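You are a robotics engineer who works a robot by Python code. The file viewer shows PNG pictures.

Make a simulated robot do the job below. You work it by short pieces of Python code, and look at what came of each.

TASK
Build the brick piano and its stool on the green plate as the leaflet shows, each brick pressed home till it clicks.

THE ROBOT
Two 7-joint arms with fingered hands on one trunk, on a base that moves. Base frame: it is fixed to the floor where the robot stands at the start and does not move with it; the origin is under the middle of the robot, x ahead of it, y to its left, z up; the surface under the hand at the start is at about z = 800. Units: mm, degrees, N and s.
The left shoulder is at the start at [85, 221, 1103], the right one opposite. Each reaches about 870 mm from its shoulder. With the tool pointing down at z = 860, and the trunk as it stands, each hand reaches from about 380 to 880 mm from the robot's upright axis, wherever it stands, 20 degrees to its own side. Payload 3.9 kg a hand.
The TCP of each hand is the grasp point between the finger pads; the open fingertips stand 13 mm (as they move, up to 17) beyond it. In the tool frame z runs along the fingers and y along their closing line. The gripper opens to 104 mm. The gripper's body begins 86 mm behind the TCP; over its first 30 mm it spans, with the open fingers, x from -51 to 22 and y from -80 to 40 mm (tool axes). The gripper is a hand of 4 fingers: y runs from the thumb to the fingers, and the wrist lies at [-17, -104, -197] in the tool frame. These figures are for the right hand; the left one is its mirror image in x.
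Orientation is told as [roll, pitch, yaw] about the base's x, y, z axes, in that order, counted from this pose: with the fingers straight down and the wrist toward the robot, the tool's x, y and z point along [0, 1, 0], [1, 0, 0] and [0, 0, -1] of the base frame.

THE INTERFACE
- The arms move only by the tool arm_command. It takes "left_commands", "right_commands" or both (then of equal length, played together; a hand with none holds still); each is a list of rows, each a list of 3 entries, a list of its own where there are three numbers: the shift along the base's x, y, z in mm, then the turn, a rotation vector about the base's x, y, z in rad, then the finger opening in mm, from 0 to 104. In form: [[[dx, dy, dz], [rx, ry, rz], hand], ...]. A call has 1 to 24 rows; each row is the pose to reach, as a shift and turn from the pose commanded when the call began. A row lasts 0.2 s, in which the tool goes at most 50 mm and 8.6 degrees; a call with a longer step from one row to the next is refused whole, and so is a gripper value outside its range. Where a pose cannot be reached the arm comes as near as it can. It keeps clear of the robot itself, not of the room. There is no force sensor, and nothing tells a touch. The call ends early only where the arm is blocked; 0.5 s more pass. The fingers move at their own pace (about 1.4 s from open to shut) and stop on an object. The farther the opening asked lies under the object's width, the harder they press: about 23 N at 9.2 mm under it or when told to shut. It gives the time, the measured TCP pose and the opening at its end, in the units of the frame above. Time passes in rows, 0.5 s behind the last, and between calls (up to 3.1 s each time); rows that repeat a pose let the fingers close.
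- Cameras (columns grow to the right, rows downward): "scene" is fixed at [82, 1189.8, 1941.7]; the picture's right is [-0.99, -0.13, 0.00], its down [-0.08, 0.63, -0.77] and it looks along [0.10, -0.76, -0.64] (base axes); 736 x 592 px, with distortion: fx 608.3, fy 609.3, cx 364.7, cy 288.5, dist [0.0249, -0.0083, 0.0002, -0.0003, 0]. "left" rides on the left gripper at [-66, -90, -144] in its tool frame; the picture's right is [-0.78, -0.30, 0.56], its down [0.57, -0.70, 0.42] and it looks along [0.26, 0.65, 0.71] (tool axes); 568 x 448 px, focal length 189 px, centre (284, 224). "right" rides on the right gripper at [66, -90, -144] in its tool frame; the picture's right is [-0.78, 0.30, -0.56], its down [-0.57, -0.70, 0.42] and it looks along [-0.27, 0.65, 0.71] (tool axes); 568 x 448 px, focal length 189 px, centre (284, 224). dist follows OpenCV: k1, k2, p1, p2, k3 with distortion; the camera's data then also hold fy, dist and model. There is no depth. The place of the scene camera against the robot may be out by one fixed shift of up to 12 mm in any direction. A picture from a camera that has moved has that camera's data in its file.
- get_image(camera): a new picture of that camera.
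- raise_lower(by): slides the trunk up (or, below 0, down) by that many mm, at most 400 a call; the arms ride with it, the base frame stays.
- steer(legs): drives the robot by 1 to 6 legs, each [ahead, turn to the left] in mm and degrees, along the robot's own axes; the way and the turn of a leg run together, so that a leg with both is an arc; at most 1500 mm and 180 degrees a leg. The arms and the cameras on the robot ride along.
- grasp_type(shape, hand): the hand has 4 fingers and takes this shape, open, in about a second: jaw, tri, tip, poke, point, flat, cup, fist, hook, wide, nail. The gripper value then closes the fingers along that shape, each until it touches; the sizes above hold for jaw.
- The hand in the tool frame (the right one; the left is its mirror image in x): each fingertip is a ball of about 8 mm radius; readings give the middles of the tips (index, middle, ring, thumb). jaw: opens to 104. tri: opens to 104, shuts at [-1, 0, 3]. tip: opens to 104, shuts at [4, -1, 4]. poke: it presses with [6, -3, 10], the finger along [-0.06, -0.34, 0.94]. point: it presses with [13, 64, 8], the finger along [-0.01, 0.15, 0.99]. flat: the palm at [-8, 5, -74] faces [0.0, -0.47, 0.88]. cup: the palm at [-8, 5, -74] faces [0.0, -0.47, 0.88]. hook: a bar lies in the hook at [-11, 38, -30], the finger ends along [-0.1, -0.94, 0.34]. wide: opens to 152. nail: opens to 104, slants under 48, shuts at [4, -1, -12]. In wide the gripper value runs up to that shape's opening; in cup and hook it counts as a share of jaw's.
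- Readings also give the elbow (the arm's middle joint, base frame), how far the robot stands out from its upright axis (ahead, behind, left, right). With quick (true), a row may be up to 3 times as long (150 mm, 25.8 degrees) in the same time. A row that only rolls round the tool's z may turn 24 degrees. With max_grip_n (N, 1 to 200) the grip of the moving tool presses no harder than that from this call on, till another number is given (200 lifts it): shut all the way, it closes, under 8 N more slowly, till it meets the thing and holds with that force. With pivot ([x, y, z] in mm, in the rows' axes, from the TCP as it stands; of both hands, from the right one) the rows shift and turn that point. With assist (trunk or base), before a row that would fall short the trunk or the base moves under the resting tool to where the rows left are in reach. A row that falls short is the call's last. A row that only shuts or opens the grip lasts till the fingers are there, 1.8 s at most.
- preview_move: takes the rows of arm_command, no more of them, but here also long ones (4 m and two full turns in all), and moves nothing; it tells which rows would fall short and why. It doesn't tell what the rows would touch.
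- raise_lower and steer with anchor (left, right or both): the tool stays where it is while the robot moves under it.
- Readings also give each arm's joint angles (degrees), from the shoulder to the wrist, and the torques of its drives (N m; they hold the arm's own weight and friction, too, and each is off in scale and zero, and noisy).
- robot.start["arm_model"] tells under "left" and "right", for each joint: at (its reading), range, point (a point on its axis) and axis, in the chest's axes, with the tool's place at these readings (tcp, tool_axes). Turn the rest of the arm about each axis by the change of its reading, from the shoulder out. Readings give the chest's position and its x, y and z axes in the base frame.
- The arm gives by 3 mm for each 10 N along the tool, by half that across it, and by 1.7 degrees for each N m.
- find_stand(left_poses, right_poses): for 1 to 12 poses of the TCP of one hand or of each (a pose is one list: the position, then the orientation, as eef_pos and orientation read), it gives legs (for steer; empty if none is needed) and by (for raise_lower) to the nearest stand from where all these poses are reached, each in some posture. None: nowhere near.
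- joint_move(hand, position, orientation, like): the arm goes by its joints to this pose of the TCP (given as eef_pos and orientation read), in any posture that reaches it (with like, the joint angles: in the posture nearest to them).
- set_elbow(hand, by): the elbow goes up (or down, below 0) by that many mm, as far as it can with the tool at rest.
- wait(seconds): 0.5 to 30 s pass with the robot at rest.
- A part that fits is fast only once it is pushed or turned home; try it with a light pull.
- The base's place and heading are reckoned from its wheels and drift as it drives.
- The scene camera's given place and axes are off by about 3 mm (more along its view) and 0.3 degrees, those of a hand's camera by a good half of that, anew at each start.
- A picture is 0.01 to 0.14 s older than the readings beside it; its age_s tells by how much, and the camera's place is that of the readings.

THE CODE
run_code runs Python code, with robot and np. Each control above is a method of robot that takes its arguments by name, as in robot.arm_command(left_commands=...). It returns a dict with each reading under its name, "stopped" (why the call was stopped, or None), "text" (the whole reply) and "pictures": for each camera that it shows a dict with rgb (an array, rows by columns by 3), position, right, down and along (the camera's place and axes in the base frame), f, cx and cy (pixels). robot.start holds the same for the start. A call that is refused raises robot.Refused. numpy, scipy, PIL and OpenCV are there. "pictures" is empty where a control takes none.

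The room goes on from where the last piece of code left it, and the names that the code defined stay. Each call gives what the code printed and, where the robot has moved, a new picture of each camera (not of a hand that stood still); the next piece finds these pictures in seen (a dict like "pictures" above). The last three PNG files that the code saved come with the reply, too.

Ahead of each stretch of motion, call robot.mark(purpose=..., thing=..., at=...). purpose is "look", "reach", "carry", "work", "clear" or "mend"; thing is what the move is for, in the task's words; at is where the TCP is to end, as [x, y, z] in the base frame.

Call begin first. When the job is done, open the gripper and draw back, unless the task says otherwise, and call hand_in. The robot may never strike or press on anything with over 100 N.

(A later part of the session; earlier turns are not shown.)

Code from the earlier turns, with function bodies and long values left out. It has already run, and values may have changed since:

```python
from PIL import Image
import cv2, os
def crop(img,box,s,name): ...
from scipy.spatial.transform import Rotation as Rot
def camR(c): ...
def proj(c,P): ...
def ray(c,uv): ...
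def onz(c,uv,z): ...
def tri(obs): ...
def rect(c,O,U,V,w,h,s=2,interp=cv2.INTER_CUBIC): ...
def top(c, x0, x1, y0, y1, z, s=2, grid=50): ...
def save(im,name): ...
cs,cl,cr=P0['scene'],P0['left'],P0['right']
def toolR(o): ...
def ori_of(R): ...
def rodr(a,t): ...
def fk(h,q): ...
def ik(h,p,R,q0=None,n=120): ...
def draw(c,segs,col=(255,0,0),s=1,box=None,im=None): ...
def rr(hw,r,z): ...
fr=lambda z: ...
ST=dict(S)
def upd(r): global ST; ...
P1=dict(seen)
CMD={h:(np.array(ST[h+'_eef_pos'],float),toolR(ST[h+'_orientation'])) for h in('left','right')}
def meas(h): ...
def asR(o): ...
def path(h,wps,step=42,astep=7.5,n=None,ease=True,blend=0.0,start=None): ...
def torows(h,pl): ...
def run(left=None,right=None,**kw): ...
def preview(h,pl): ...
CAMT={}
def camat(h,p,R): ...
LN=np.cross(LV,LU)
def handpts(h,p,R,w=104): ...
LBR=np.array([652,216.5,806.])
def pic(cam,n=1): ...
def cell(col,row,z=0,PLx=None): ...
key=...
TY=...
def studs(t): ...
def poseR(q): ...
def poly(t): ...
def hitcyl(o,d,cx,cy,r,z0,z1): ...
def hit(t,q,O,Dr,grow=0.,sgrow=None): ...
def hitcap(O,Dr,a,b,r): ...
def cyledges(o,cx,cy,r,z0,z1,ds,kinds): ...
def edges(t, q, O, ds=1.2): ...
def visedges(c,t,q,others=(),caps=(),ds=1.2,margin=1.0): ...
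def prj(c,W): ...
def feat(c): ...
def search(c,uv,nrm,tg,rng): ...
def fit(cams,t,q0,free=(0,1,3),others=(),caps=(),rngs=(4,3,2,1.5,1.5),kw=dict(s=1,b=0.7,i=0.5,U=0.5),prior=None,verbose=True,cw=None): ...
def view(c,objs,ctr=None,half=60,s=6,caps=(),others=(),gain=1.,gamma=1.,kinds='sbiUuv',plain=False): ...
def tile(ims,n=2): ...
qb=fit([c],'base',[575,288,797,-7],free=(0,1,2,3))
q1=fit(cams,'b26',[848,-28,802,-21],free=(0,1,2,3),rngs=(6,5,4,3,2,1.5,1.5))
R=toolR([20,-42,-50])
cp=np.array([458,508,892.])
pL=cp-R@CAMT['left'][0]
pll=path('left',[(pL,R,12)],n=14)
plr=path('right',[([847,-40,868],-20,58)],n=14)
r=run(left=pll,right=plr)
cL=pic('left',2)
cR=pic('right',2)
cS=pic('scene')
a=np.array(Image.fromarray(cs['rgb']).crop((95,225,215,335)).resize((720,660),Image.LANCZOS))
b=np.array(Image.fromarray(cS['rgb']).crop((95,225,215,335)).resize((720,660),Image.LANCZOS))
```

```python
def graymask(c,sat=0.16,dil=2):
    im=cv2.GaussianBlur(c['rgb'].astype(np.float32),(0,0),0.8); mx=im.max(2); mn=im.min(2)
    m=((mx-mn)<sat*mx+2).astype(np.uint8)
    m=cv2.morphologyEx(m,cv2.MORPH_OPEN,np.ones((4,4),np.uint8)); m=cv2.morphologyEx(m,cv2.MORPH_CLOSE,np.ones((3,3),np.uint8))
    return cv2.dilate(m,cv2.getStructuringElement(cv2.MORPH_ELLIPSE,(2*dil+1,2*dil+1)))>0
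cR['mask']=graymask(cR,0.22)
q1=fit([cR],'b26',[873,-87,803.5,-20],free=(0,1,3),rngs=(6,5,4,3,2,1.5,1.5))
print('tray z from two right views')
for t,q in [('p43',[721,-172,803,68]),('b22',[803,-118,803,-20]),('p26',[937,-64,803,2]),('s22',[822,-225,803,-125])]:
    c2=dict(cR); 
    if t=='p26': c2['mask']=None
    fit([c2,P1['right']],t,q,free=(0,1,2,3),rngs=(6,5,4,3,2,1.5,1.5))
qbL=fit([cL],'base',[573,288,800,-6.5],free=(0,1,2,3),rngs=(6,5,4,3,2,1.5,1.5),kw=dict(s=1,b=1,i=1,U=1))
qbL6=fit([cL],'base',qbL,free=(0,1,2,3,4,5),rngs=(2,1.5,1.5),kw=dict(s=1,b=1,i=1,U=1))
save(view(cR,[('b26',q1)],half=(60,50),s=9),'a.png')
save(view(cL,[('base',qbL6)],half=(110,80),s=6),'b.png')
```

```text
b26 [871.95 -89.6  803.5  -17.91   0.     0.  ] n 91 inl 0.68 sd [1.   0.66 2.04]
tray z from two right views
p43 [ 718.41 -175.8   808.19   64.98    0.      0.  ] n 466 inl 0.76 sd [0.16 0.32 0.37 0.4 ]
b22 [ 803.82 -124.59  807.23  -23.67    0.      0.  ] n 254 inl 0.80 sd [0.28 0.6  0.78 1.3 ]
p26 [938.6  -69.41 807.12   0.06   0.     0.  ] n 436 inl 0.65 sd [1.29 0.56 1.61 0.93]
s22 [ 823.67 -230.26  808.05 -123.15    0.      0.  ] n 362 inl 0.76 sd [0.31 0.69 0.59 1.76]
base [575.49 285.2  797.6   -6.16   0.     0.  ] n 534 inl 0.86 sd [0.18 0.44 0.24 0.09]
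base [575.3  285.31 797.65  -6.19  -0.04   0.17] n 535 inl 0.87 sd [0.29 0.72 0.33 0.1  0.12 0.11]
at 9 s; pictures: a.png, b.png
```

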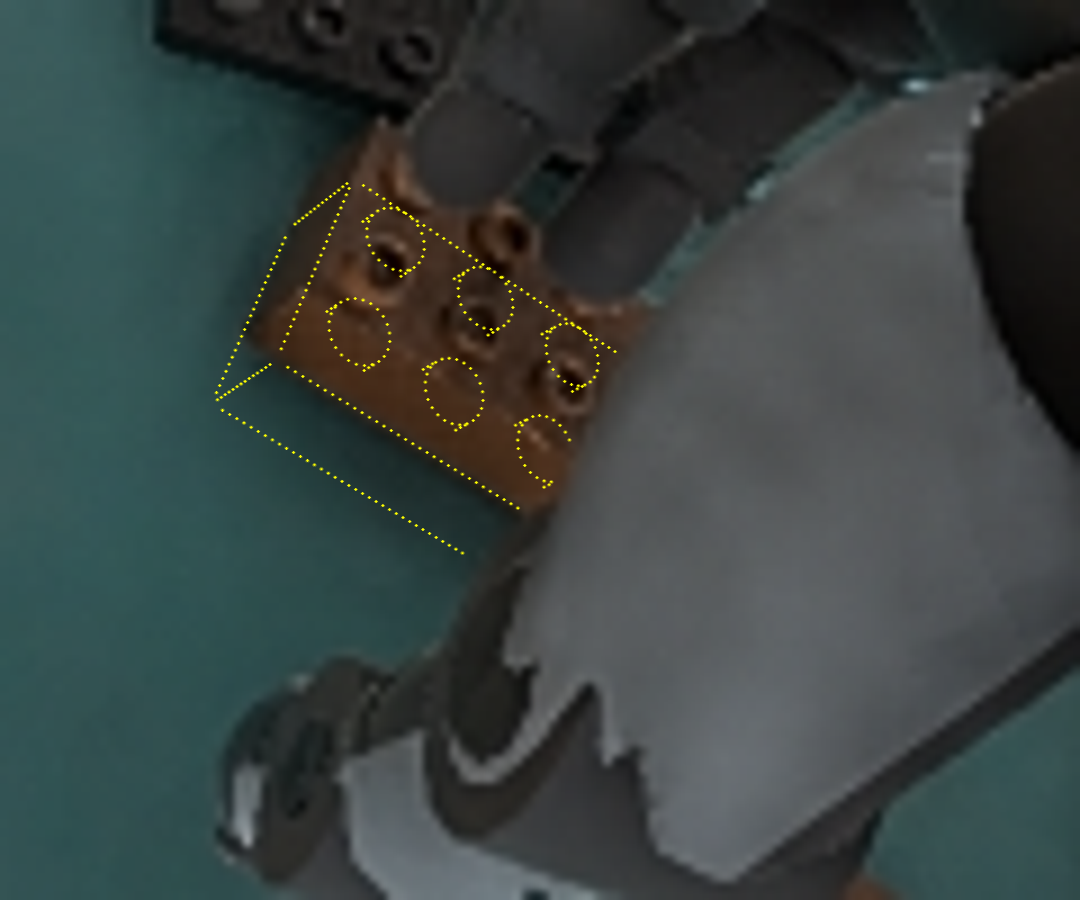

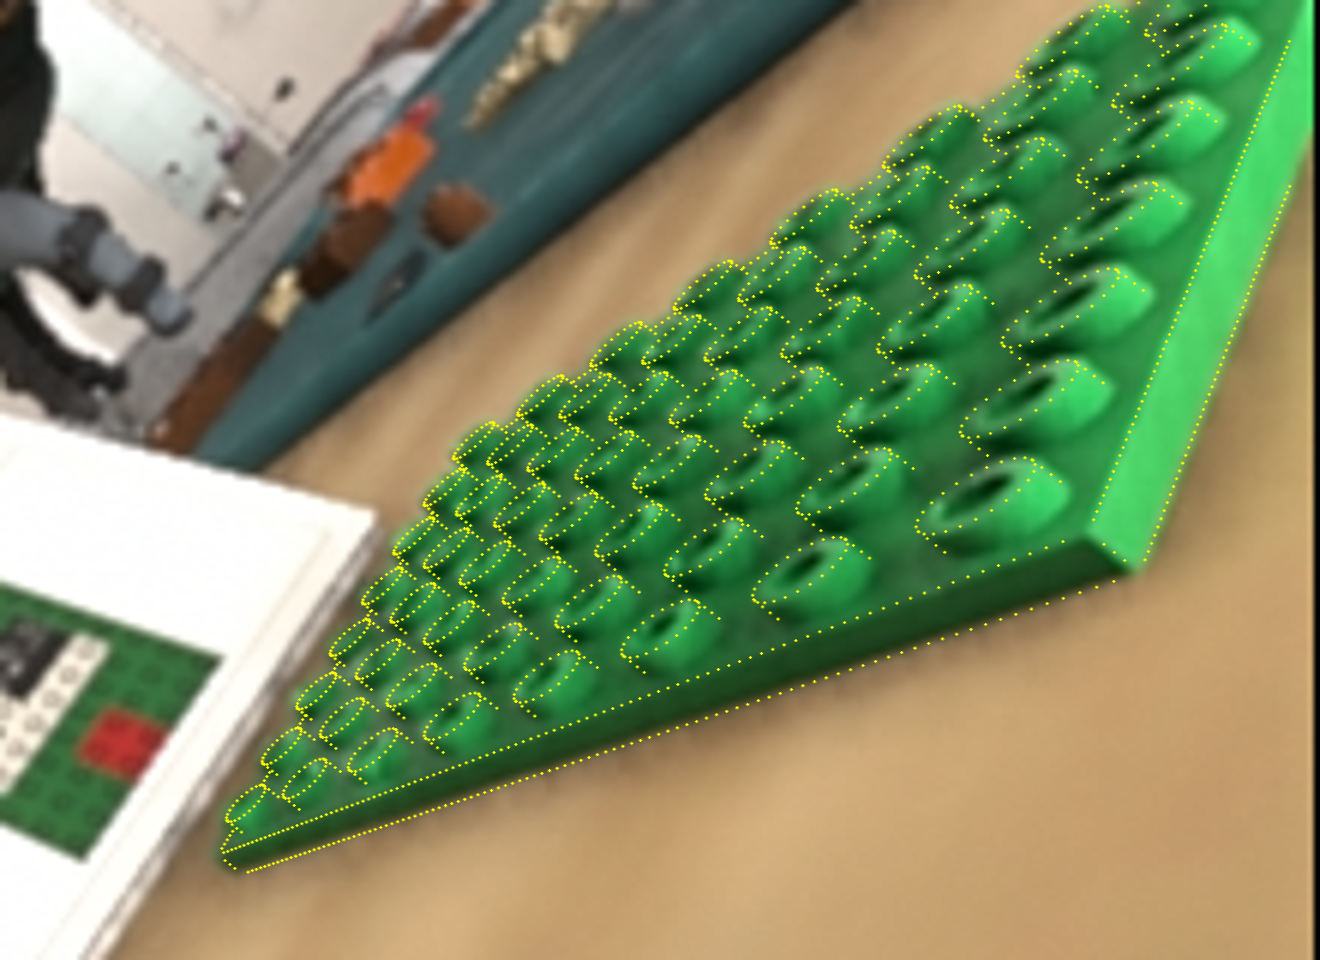

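```python
SR=4.4
def coarse(cams,t,q0,rad=10,ayaw=0,others=(),caps=(),kw=dict(s=1,b=1,i=0.3),stepxy=1.0):
    q=np.r_[q0,0,0][:6].astype(float); best=(-1,None)
    g=np.arange(-rad,rad+.01,stepxy); D=np.array([[a,b,0] for a in g for b in g])
    for dy in (np.arange(-ayaw,ayaw+.01,2) if ayaw else [0]):
        qq=q.copy(); qq[3]+=dy; sc=0
        for c in cams:
            c0=dict(c); c0['mask']=None
            if 'G' not in c:
                F=[cv2.GaussianBlur(f,(0,0),0.5) for f in feat(c)]; c['G']=(np.stack([cv2.Sobel(f,cv2.CV_32F,1,0)/8 for f in F],-1),np.stack([cv2.Sobel(f,cv2.CV_32F,0,1)/8 for f in F],-1))
            P,Tn,K=visedges(c0,t,qq,others,caps,ds=2); m=np.isin(K,list(kw)); P,Tn,K=P[m],Tn[m],K[m]
            if len(P)<3: continue
            R=poseR(qq); W=P@R.T+qq[:3]; tg=prj(c,W+0.1*Tn@R.T)-prj(c,W); tg/=np.linalg.norm(tg,axis=1,keepdims=True); nr=tg[:,::-1]*[1,-1]
            uv=prj(c,W[None]+D[:,None]).astype(np.float32)
            gx=cv2.remap(c['G'][0],uv[...,0],uv[...,1],cv2.INTER_LINEAR); gy=cv2.remap(c['G'][1],uv[...,0],uv[...,1],cv2.INTER_LINEAR)
            gn=np.linalg.norm(gx*nr[:,:1]+gy*nr[:,1:],axis=-1); gt=np.linalg.norm(gx*tg[:,:1]+gy*tg[:,1:],axis=-1); v=np.clip(gn-gt,0,25)
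            if c.get('mask') is not None: v*=1-cv2.remap(c['mask'].astype(np.float32),uv[...,0],uv[...,1],cv2.INTER_LINEAR)
            sc=sc+v@np.array([kw[k] for k in K])
        i=np.argmax(sc)
        if sc[i]>best[0]: qq[:3]+=D[i]; best=(sc[i],qq)
    return best[1]
def locate(cams,t,q0,rad=10,ayaw=6,free=(0,1,3),**k):
    q=coarse(cams,t,q0,rad,0 if TY[t][0]=='cyl' else ayaw,others=k.get('others',()),caps=k.get('caps',()))
    return fit(cams,t,q,free=free,rngs=(2,1.5,1.5,1.5),**k)
ZT=807.
q1=locate([cR],'b26',[876,-87,ZT,-20])
save(view(cR,[('b26',q1)],half=(60,50),s=9),'a.png')
```

```text
b26 [880.91 -91.34 807.   -18.1    0.     0.  ] n 137 inl 0.93 sd [0.58 0.39 1.16]
at 9 s; pictures: a.png
```

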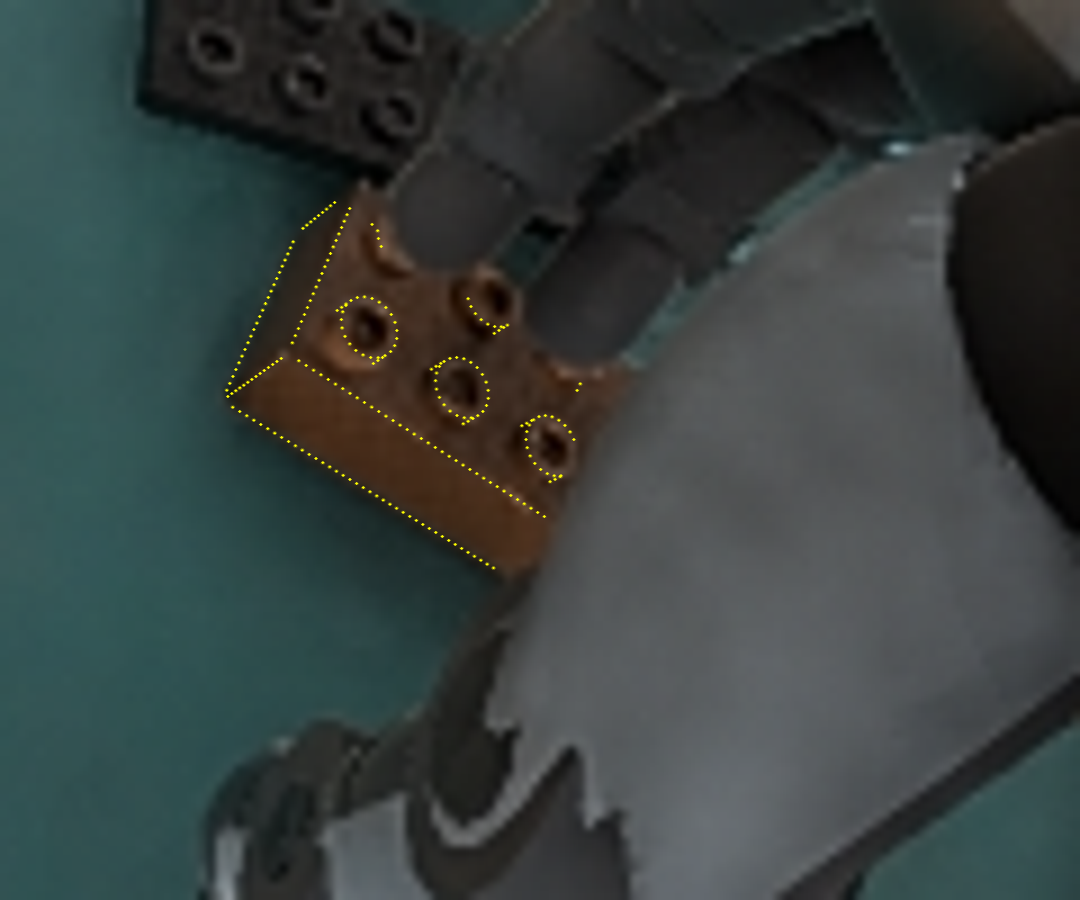

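```python
robot.mark(purpose="reach",thing="brown 2x6 brick",at=[881,-91,824])
pl=path('right',[([880.3,-90.8,856],-19,45),([880.3,-90.8,825],-19,45)],step=22,blend=0.4)
r=run(right=pl); print(r['right_fingertips'])
cR=pic('right',2); cR['mask']=graymask(cR,0.22)
q1=locate([cR],'b26',q1,rad=4,ayaw=2)
save(view(cR,[('b26',q1)],half=(60,50),s=9),'a.png')
```

```text
right at [880.  -90.9 825.3] [-0.1, 0.2, -18.9] w 43.3 err [-0.3 -0.1  0.3] [-0.03  0.22  0.1 ] t 11.5
[[10.1, 31.4, 4.6], [-10.5, 30.3, 4.6], [-30.1, -7.2, -54.5], [0.1, -31.2, 2.4]]
b26 [880.28 -91.11 807.   -18.38   0.     0.  ] n 149 inl 0.92 sd [0.38 0.31 0.77]
at 12 s; pictures: scene, right, a.png
```

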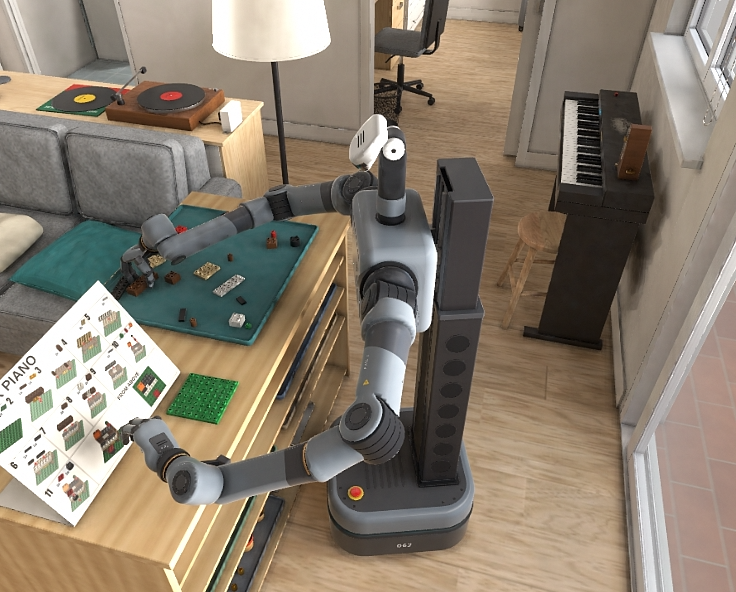

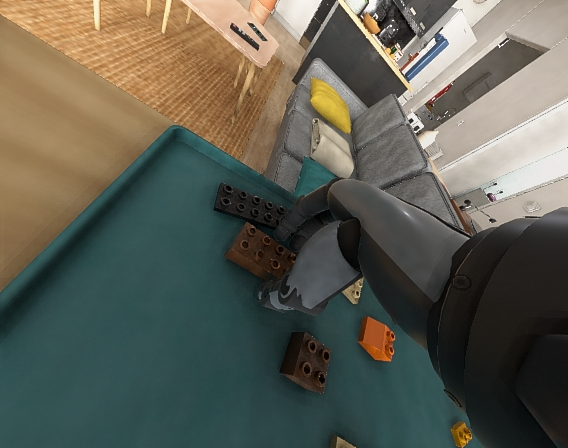

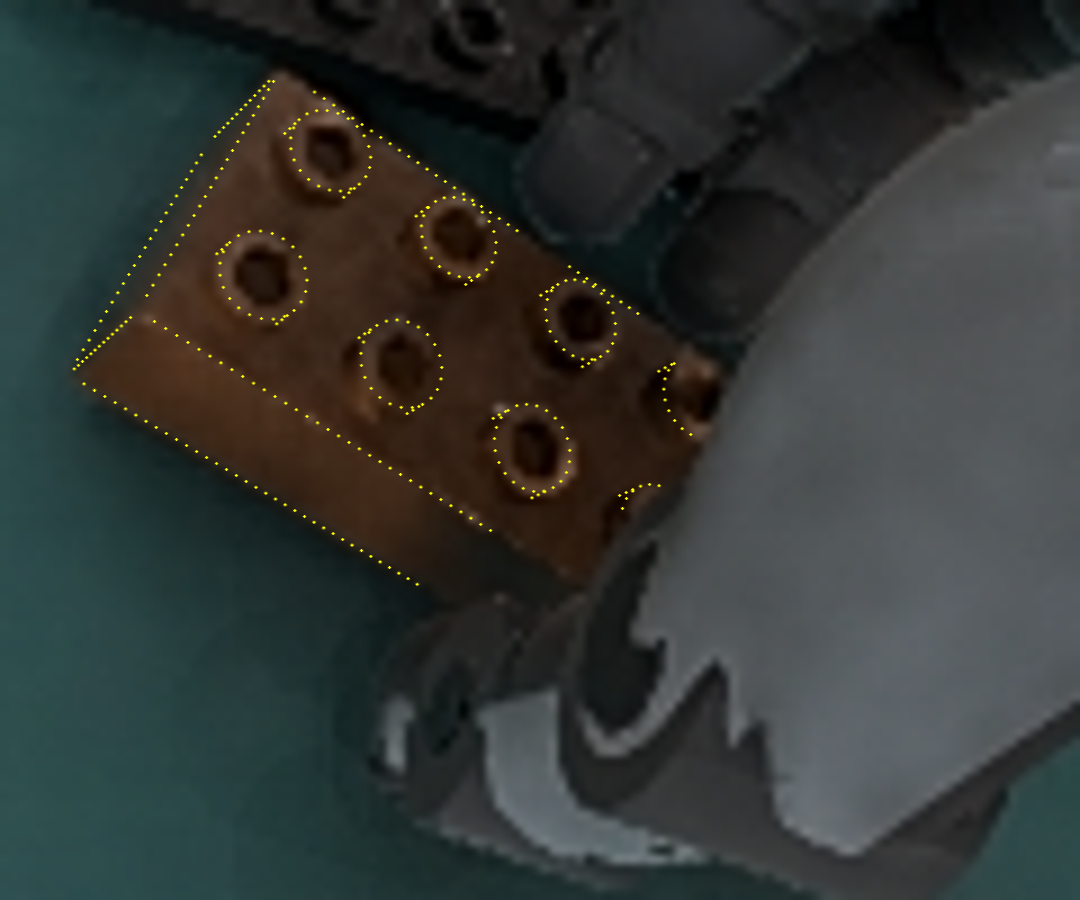

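```python
def hold(h,g,n=1): return [(CMD[h][0].copy(),CMD[h][1].copy(),g)]*n
def inhand(q,h='right'):
    p,R=meas(h); return R.T@(np.array(q[:3])-p), R.T@poseR(q)
def fromhand(ih,pose=None,h='right'):
    p,R=meas(h) if pose is None else pose
    M=R@ih[1]; yaw=np.degrees(np.arctan2(M[1,0],M[0,0])); e=Rot.from_matrix(M).as_euler('xyz',degrees=True)
    return np.r_[p+R@ih[0],e[2],e[0],e[1]]
r=run(right=hold('right',20,2)); print(r['right_fingertips'])
cR=pic('right',2); cR['mask']=graymask(cR,0.22)
q1=locate([cR],'b26',q1,rad=4,ayaw=2)
q6=fit([cR],'b26',q1,free=(0,1,3,4,5),rngs=(1.5,1.5,1.5))
IH=inhand(q1); print(IH)
save(view(cR,[('b26',q1)],half=(60,50),s=9),'a.png')
```

```text
right at [880.8 -91.  829.2] [0.0, -0.3, -18.9] w 22.4 err [ 0.5 -0.2  4.2] [-0.1  -0.28  0.1 ] t 12.8
[[7.5, 18.6, 3.8], [-11.4, 18.0, 3.4], [-29.8, -7.6, -56.4], [-0.2, -20.7, 2.6]]
b26 [879.24 -90.42 807.   -20.1    0.     0.  ] n 138 inl 0.80 sd [0.42 0.34 0.83]
b26 [879.03 -90.71 807.   -20.69  -1.63   1.71] n 139 inl 0.87 sd [0.48 0.51 1.06 1.74 1.39]
(array([ 0.05, -1.78, 22.19]), array([[-0.02,  1.  , -0.  ],
       [ 1.  ,  0.02,  0.01],
       [ 0.01,  0.  , -1.  ]]))
at 13 s; pictures: scene, right, a.png
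```

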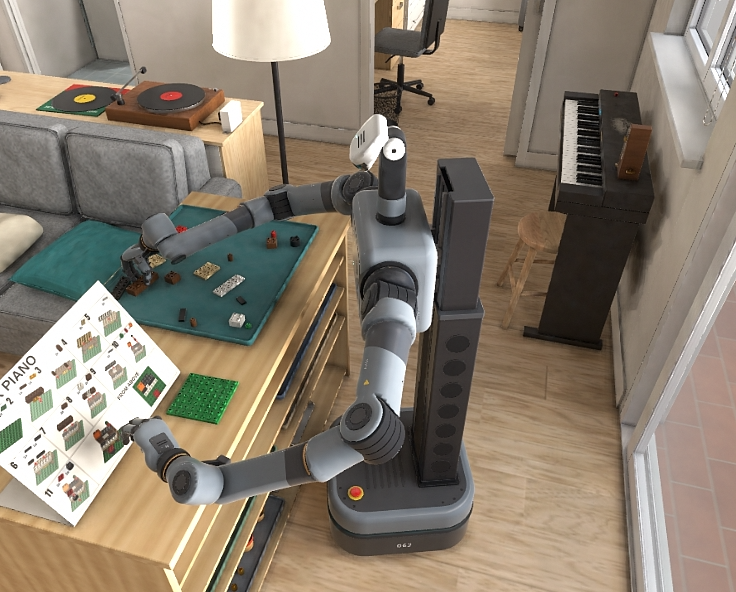

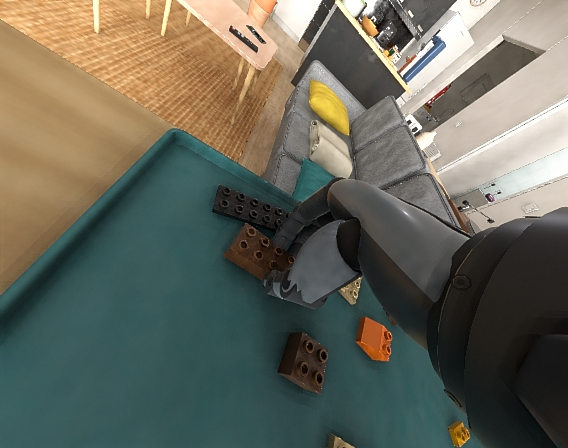

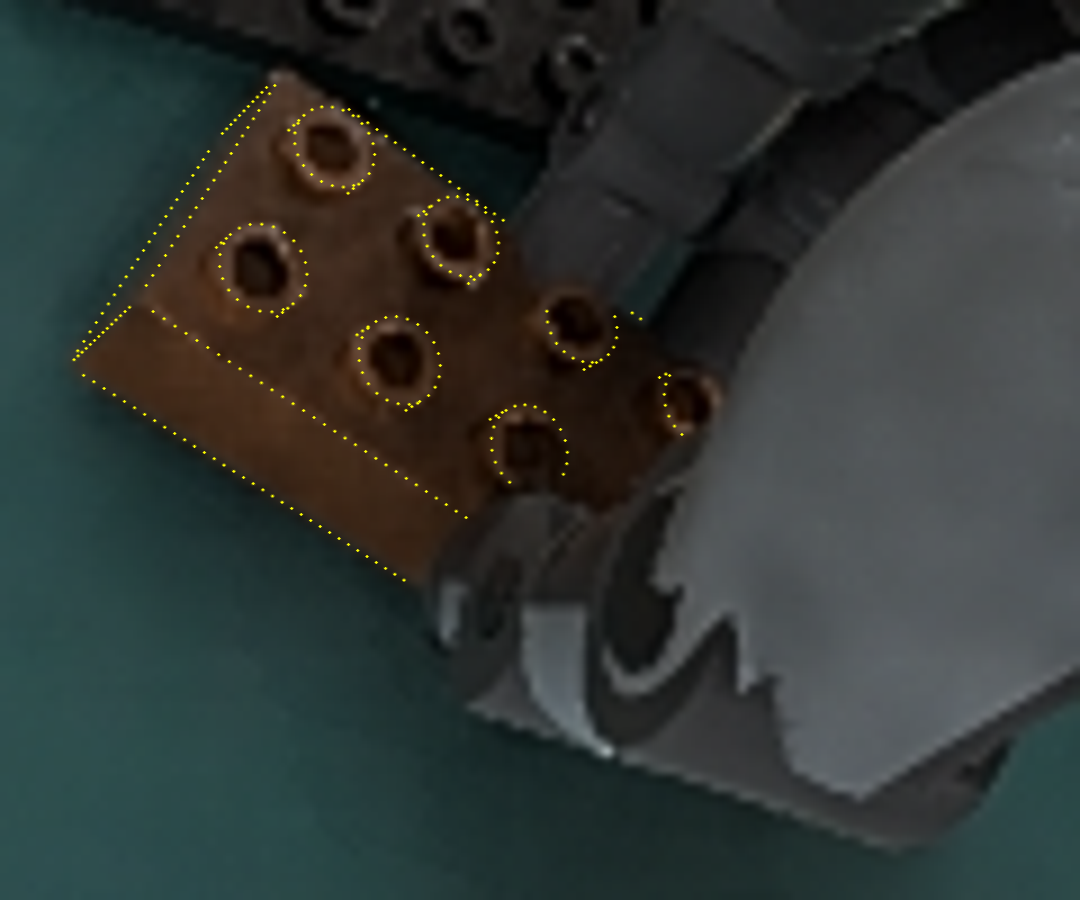

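```python
def tips(h='right'):
    p,R=meas(h); return p+np.array(ST[h+'_fingertips'])@R.T
def drawtips(im,c,ctr,half,s,T=None,r=8):
    u=prj(c,np.array(ctr,float)); x0,y0=int(u[0]-half[0]),int(u[1]-half[1])
    for t in (tips() if T is None else T):
        d=t-c['position']; d/=np.linalg.norm(d); a=np.cross(d,[0,0,1]); a/=np.linalg.norm(a); b=np.cross(d,a); an=np.linspace(0,2*np.pi,40)
        uv=(prj(c,t+r*(np.cos(an)[:,None]*a+np.sin(an)[:,None]*b))+0.5-[x0,y0])*s-0.5
        cv2.polylines(im,[np.round(uv*16).astype(np.int32)],True,(255,0,0),1,cv2.LINE_AA,4)
    return im
ctr=q1[:3]+[0,0,15]
save(drawtips(view(cR,[('b26',q1)],ctr=ctr,half=(60,50),s=10,gamma=0.6,kinds='sbi'),cR,ctr,(60,50),10),'a.png')
cL2=pic('left',2); cS=pic('scene',2)
save(drawtips(view(cL2,[('b26',q1)],ctr=ctr,half=(40,35),s=14,gamma=0.7,kinds='sbi'),cL2,ctr,(40,35),14),'b.png')
save(view(cS,[],ctr=ctr,half=(40,35),s=14,gamma=0.7),'c.png')
print(tips(),ST['right_joint torques'])
```

```text
[[ 900.85  -89.94  825.5 ]
 [ 894.15 -107.62  825.89]
 [ 863.68 -116.64  885.56]
 [ 861.16  -84.49  826.49]] [16.17, 4.54, 6.53, 2.12, -0.46, -0.07, -0.06]
at 13 s; pictures: a.png, b.png, c.png
```

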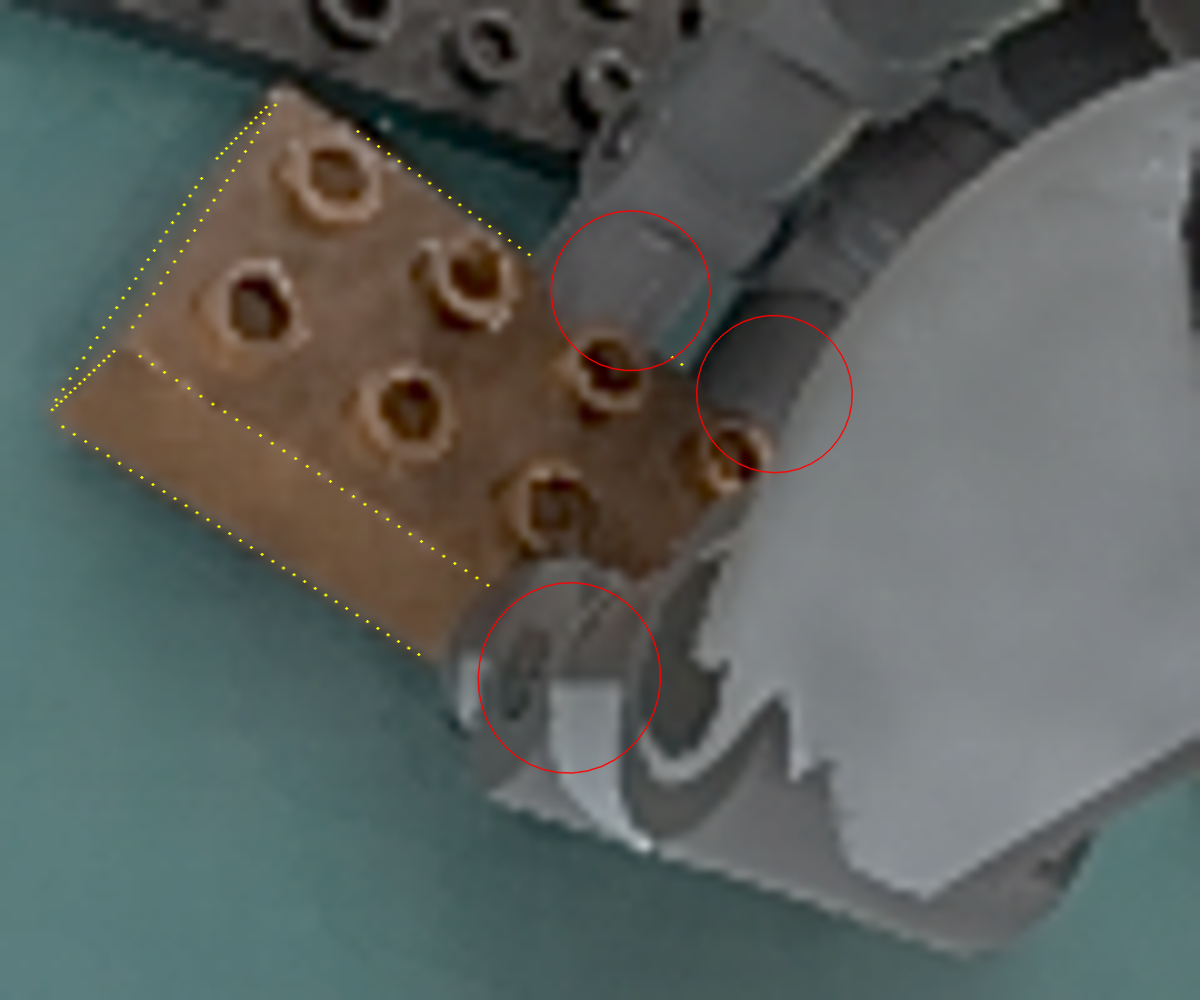

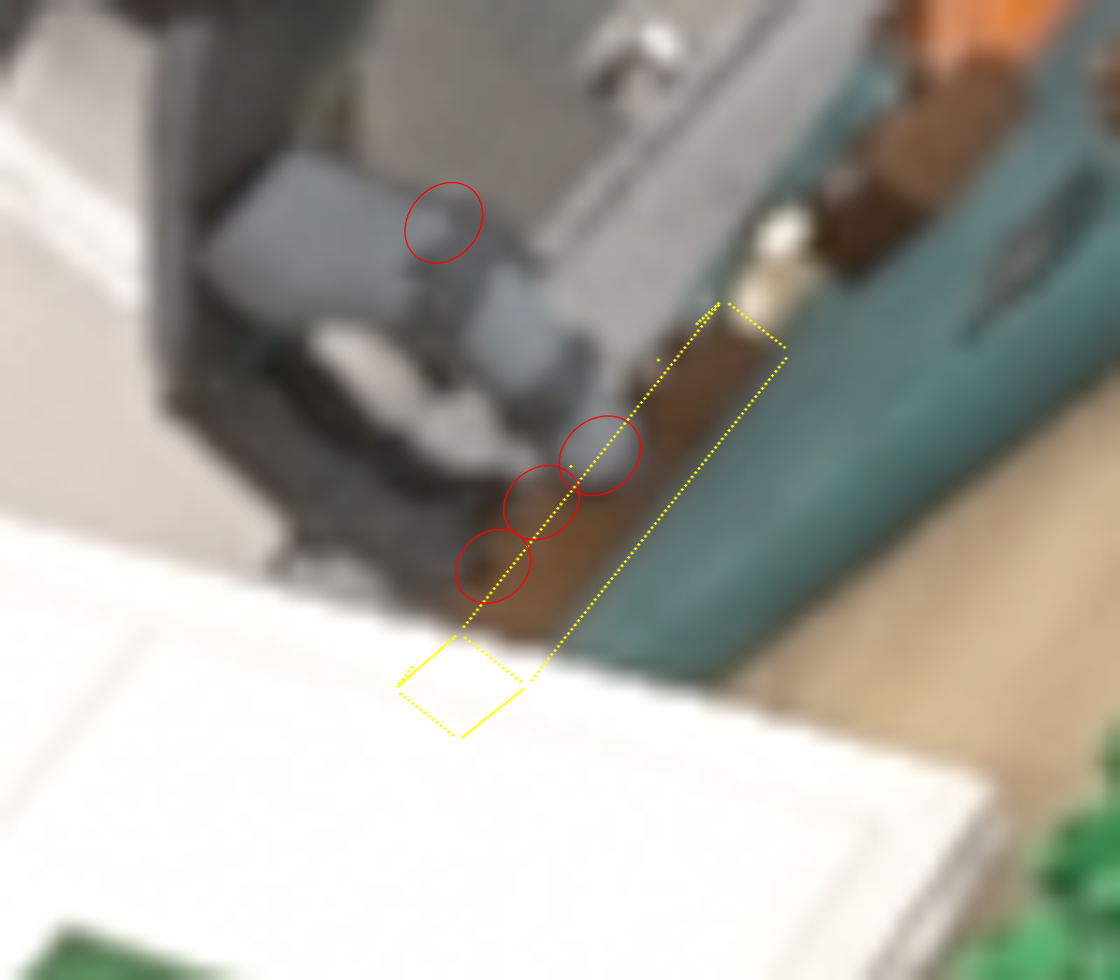

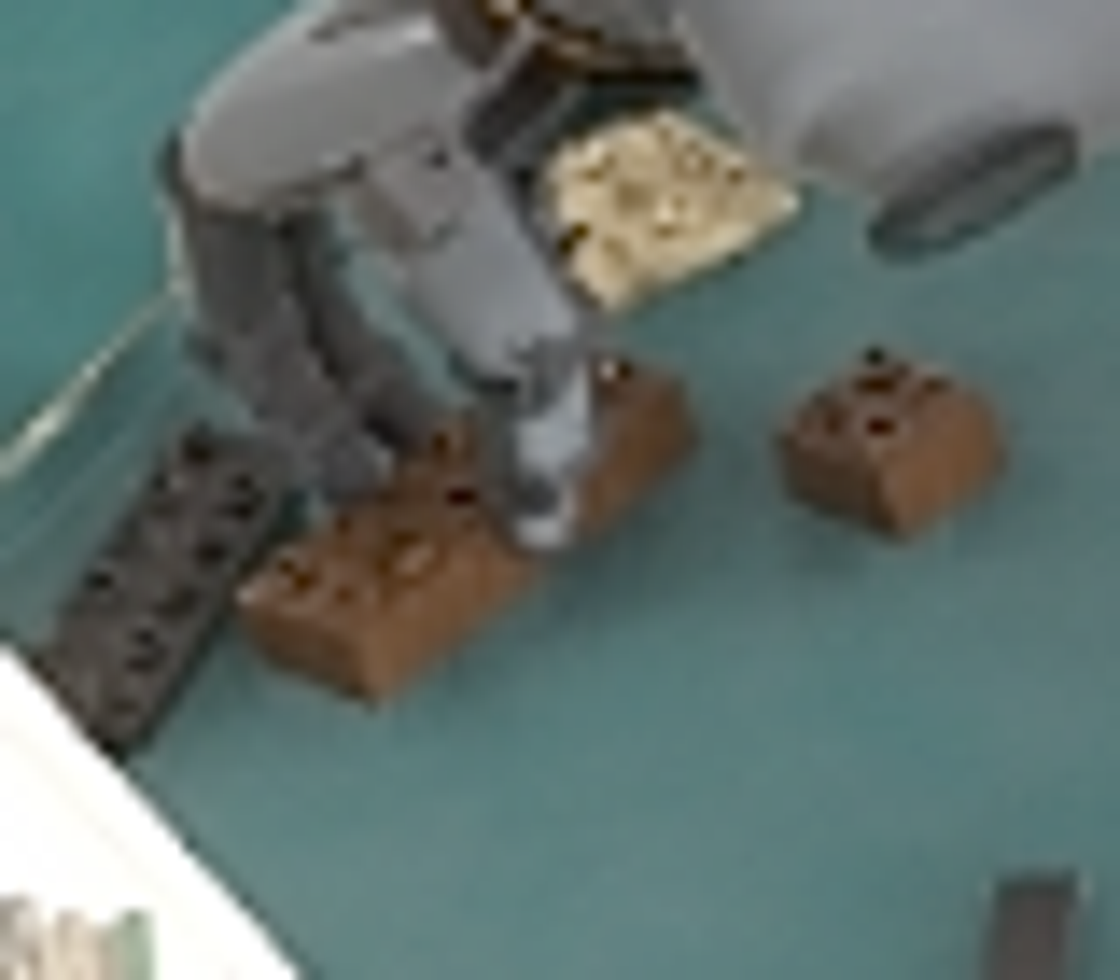

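```python
robot.mark(purpose="mend",thing="brown 2x6 brick",at=[880,-91,812])
p=CMD['right'][0].copy()
pl=hold('right',42,1)+path('right',[([879.5,-90.6,811],-19.5,42)],step=6,start=(p,CMD['right'][1],42))
r=run(right=pl); print(r['right_fingertips'],ST['right_joint torques'])
cR=pic('right',2); cR['mask']=graymask(cR,0.22)
p,R=meas('right'); print('cam off',R.T@(cR['position']-p),tips())
q1=locate([cR],'b26',q1,rad=4,ayaw=2)
ctr=q1[:3]+[0,0,15]
save(drawtips(view(cR,[('b26',q1)],ctr=ctr,half=(60,50),s=10,gamma=0.6,kinds='sbi'),cR,ctr,(60,50),10),'a.png')
cL2=pic('left',2)
save(drawtips(view(cL2,[('b26',q1)],ctr=ctr,half=(40,35),s=14,gamma=0.7,kinds='sbi'),cL2,ctr,(40,35),14),'b.png')
```

```text
right at [878.8 -90.1 820. ] [0.1, -0.3, -19.5] w 43.1 err [-0.7  0.5  9. ] [-0.01 -0.32  0.  ] t 14.6
[[9.1, 27.3, 4.3], [-11.2, 28.9, 3.4], [-30.4, -7.0, -53.7], [0.3, -30.1, 2.0]] [12.2, 3.13, 4.62, 1.37, 0.13, -0.13, -0.14]
cam off [  66.83  -89.24 -142.85] [[ 907.6   -90.64  815.86]
 [ 902.32 -110.3   816.73]
 [ 861.76 -116.41  873.61]
 [ 850.54  -79.77  817.84]]
b26 [880.82 -91.07 807.   -19.87   0.     0.  ] n 126 inl 0.87 sd [0.51 0.34 0.95]
at 15 s; pictures: scene, right, a.png, b.png
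```

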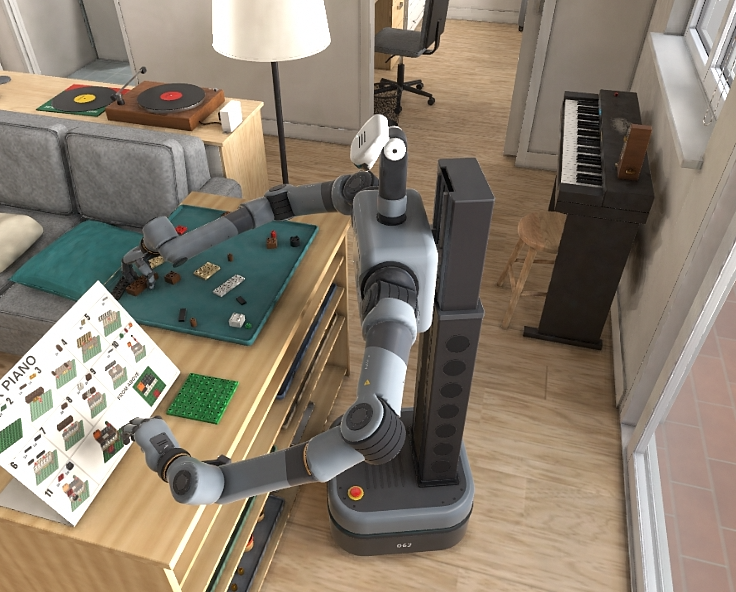

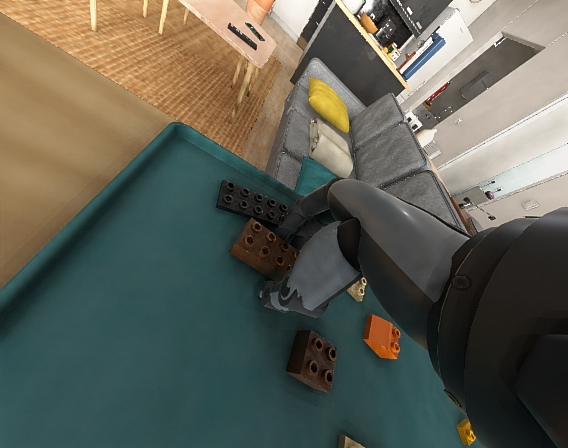

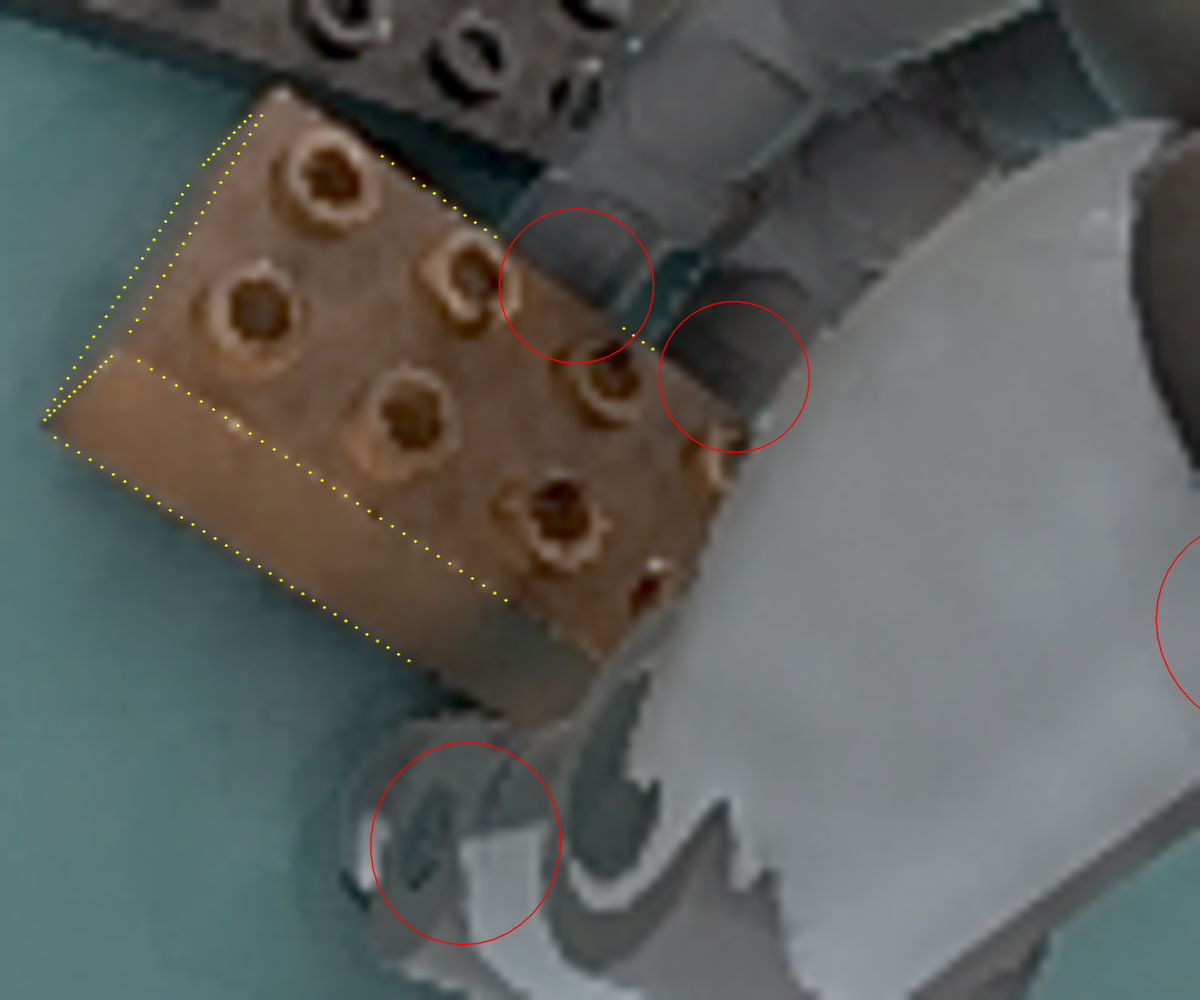

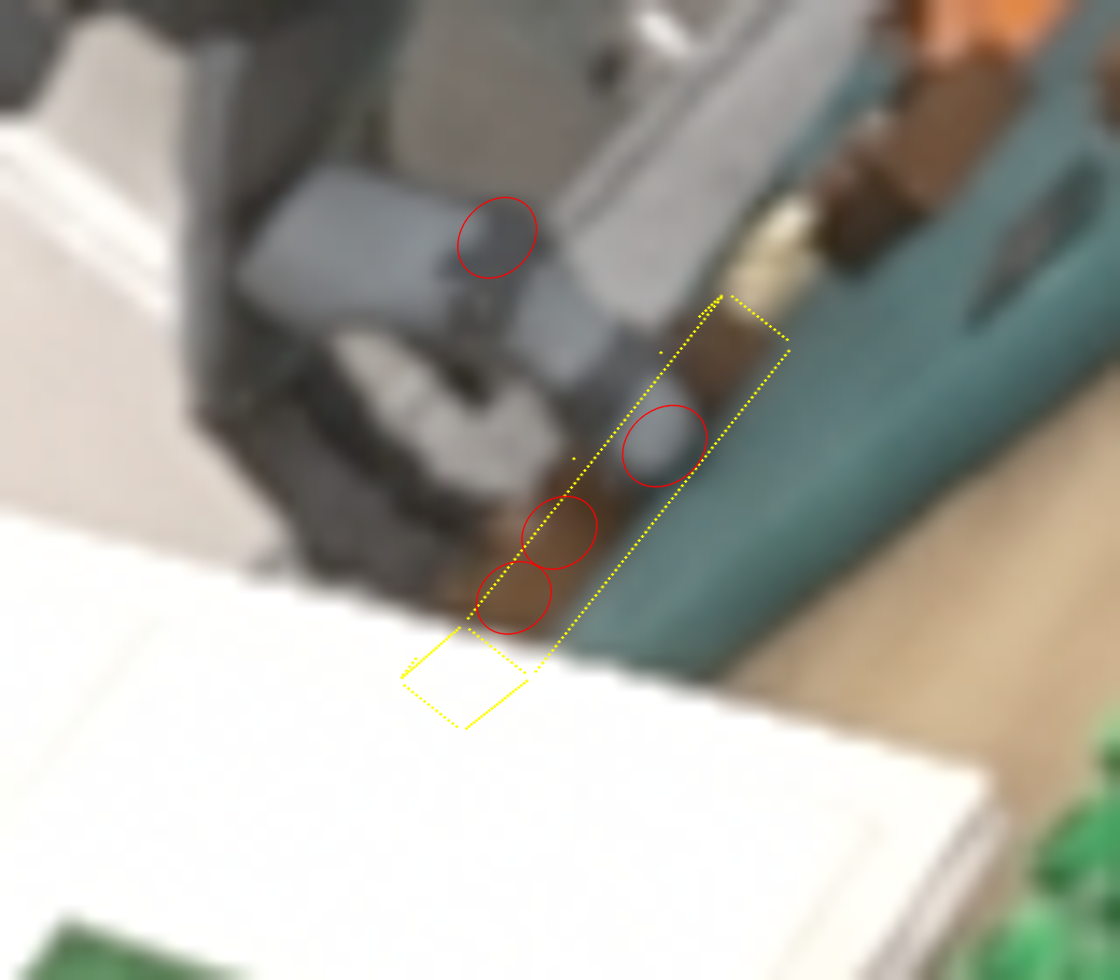

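```python
pl=path('right',[([880.5,-91,821.5],-19.8,42)],n=1)
pl+=[(pl[-1][0],pl[-1][1],0)]
r=run(right=pl,max_grip_n=10); print(r['right_fingertips'],ST['right_joint torques'])
cR=pic('right',2); cR['mask']=graymask(cR,0.22)
p,R=meas('right'); print('cam off',R.T@(cR['position']-p),tips())
q1=locate([cR],'b26',q1,rad=4,ayaw=2)
ctr=q1[:3]+[0,0,15]
save(drawtips(view(cR,[('b26',q1)],ctr=ctr,half=(60,50),s=10,gamma=0.6,kinds='sbi'),cR,ctr,(60,50),10),'a.png')
```

```text
right at [881.  -91.4 827.5] [0.3, -0.4, -20.0] w 19.1 err [ 0.5 -0.4  6. ] [ 0.15 -0.48 -0.2 ] t 16.1
[[7.8, 16.8, 5.1], [-11.4, 15.7, 5.1], [-30.4, -7.0, -53.7], [-0.3, -23.6, 4.3]] [13.34, 3.51, 5.0, 2.21, 0.33, -0.32, -0.08]
cam off [  66.44  -88.99 -143.98] [[ 899.5   -89.8   822.56]
 [ 891.9  -107.47  822.45]
 [ 863.58 -117.71  880.99]
 [ 858.76  -83.6   823.03]]
b26 [879.59 -90.99 807.   -20.89   0.     0.  ] n 135 inl 0.83 sd [0.38 0.3  0.76]
at 16 s; pictures: scene, right, a.png
```

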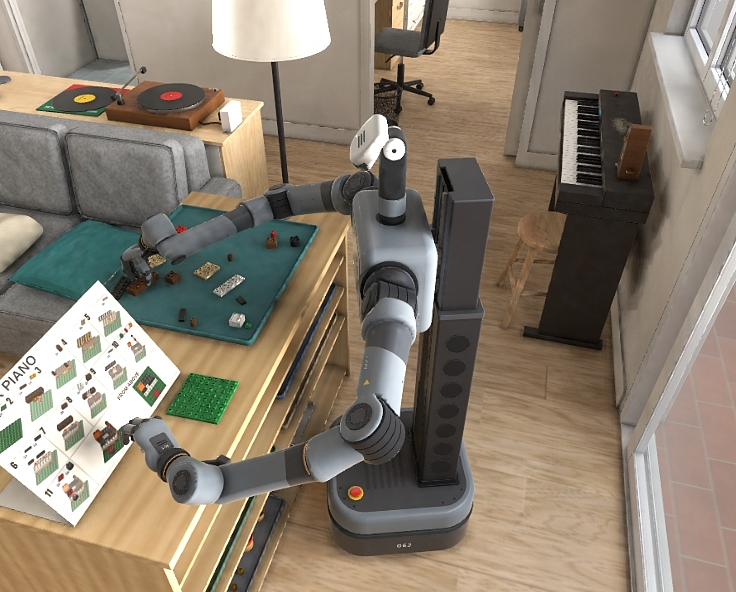

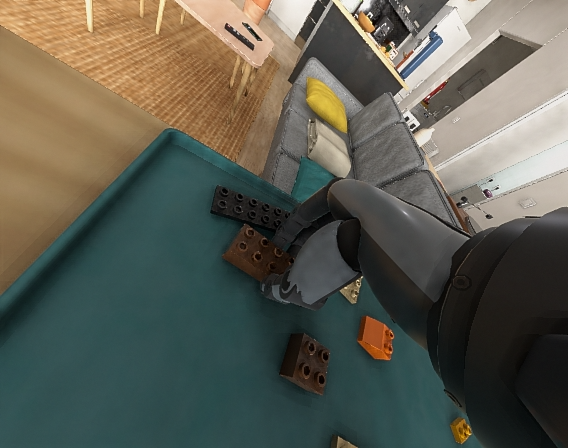

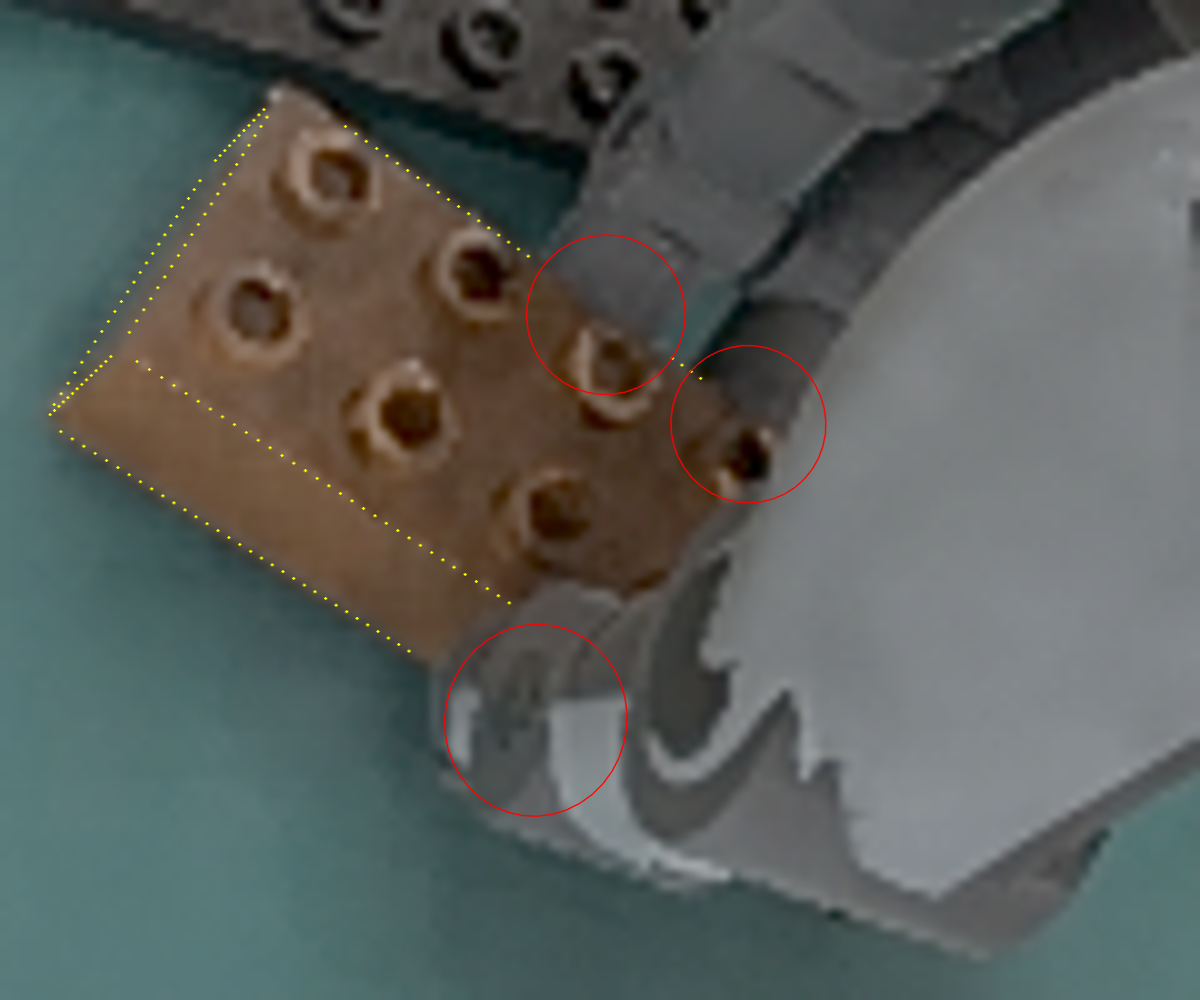

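```python
robot.mark(purpose="carry",thing="brown 2x6 brick",at=[599,283,825])
pl=path('right',[([880,-91,860],None,0)],step=9)
r=run(right=pl); print(r['right_fingertips'],ST['right_joint torques'])
cR=pic('right',2); cR['mask']=graymask(cR,0.22)
p,R=meas('right'); print('cam off',R.T@(cR['position']-p),tips())
q1=locate([cR],'b26',[q1[0],q1[1],p[2]-20.5,q1[3]],rad=4,ayaw=2)
q6=fit([cR],'b26',q1,free=(0,1,2,3,4,5),rngs=(3,2,1.5,1.5,1.5))
ctr=q1[:3]+[0,0,15]
save(drawtips(view(cR,[('b26',q6)],ctr=ctr,half=(60,50),s=10,gamma=0.6),cR,ctr,(60,50),10),'a.png')
cL2=pic('left',2)
save(drawtips(view(cL2,[('b26',q6)],ctr=ctr,half=(40,35),s=14,gamma=0.7,kinds='sbi'),cL2,ctr,(40,35),14),'b.png')
```

```text
right at [878.7 -91.9 861. ] [0.1, 0.0, -19.9] w 15.5 err [-1.3 -0.9  1. ] [ 0.09 -0.03 -0.1 ] t 17.8
[[7.4, 9.5, 3.2], [-10.2, 13.3, 3.5], [-30.2, -5.1, -62.7], [-0.2, -19.4, 2.3]] [18.49, 6.45, 9.24, 2.56, -1.37, 0.13, 0.01]
cam off [  65.33  -89.92 -143.29] [[ 890.15  -88.17  857.81]
 [ 887.74 -106.01  857.48]
 [ 863.59 -118.66  923.65]
 [ 860.39  -85.48  858.7 ]]
b26 [877.01 -93.81 840.5  -19.99   0.     0.  ] n 66 inl 0.77 sd [0.98 0.45 1.85]
b26 [877.13 -93.65 839.98 -19.5    1.23   0.32] n 60 inl 0.88 sd [ 7.92  4.83 17.86  1.87  2.18 10.22]
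at 18 s; pictures: scene, right, a.png, b.png
```

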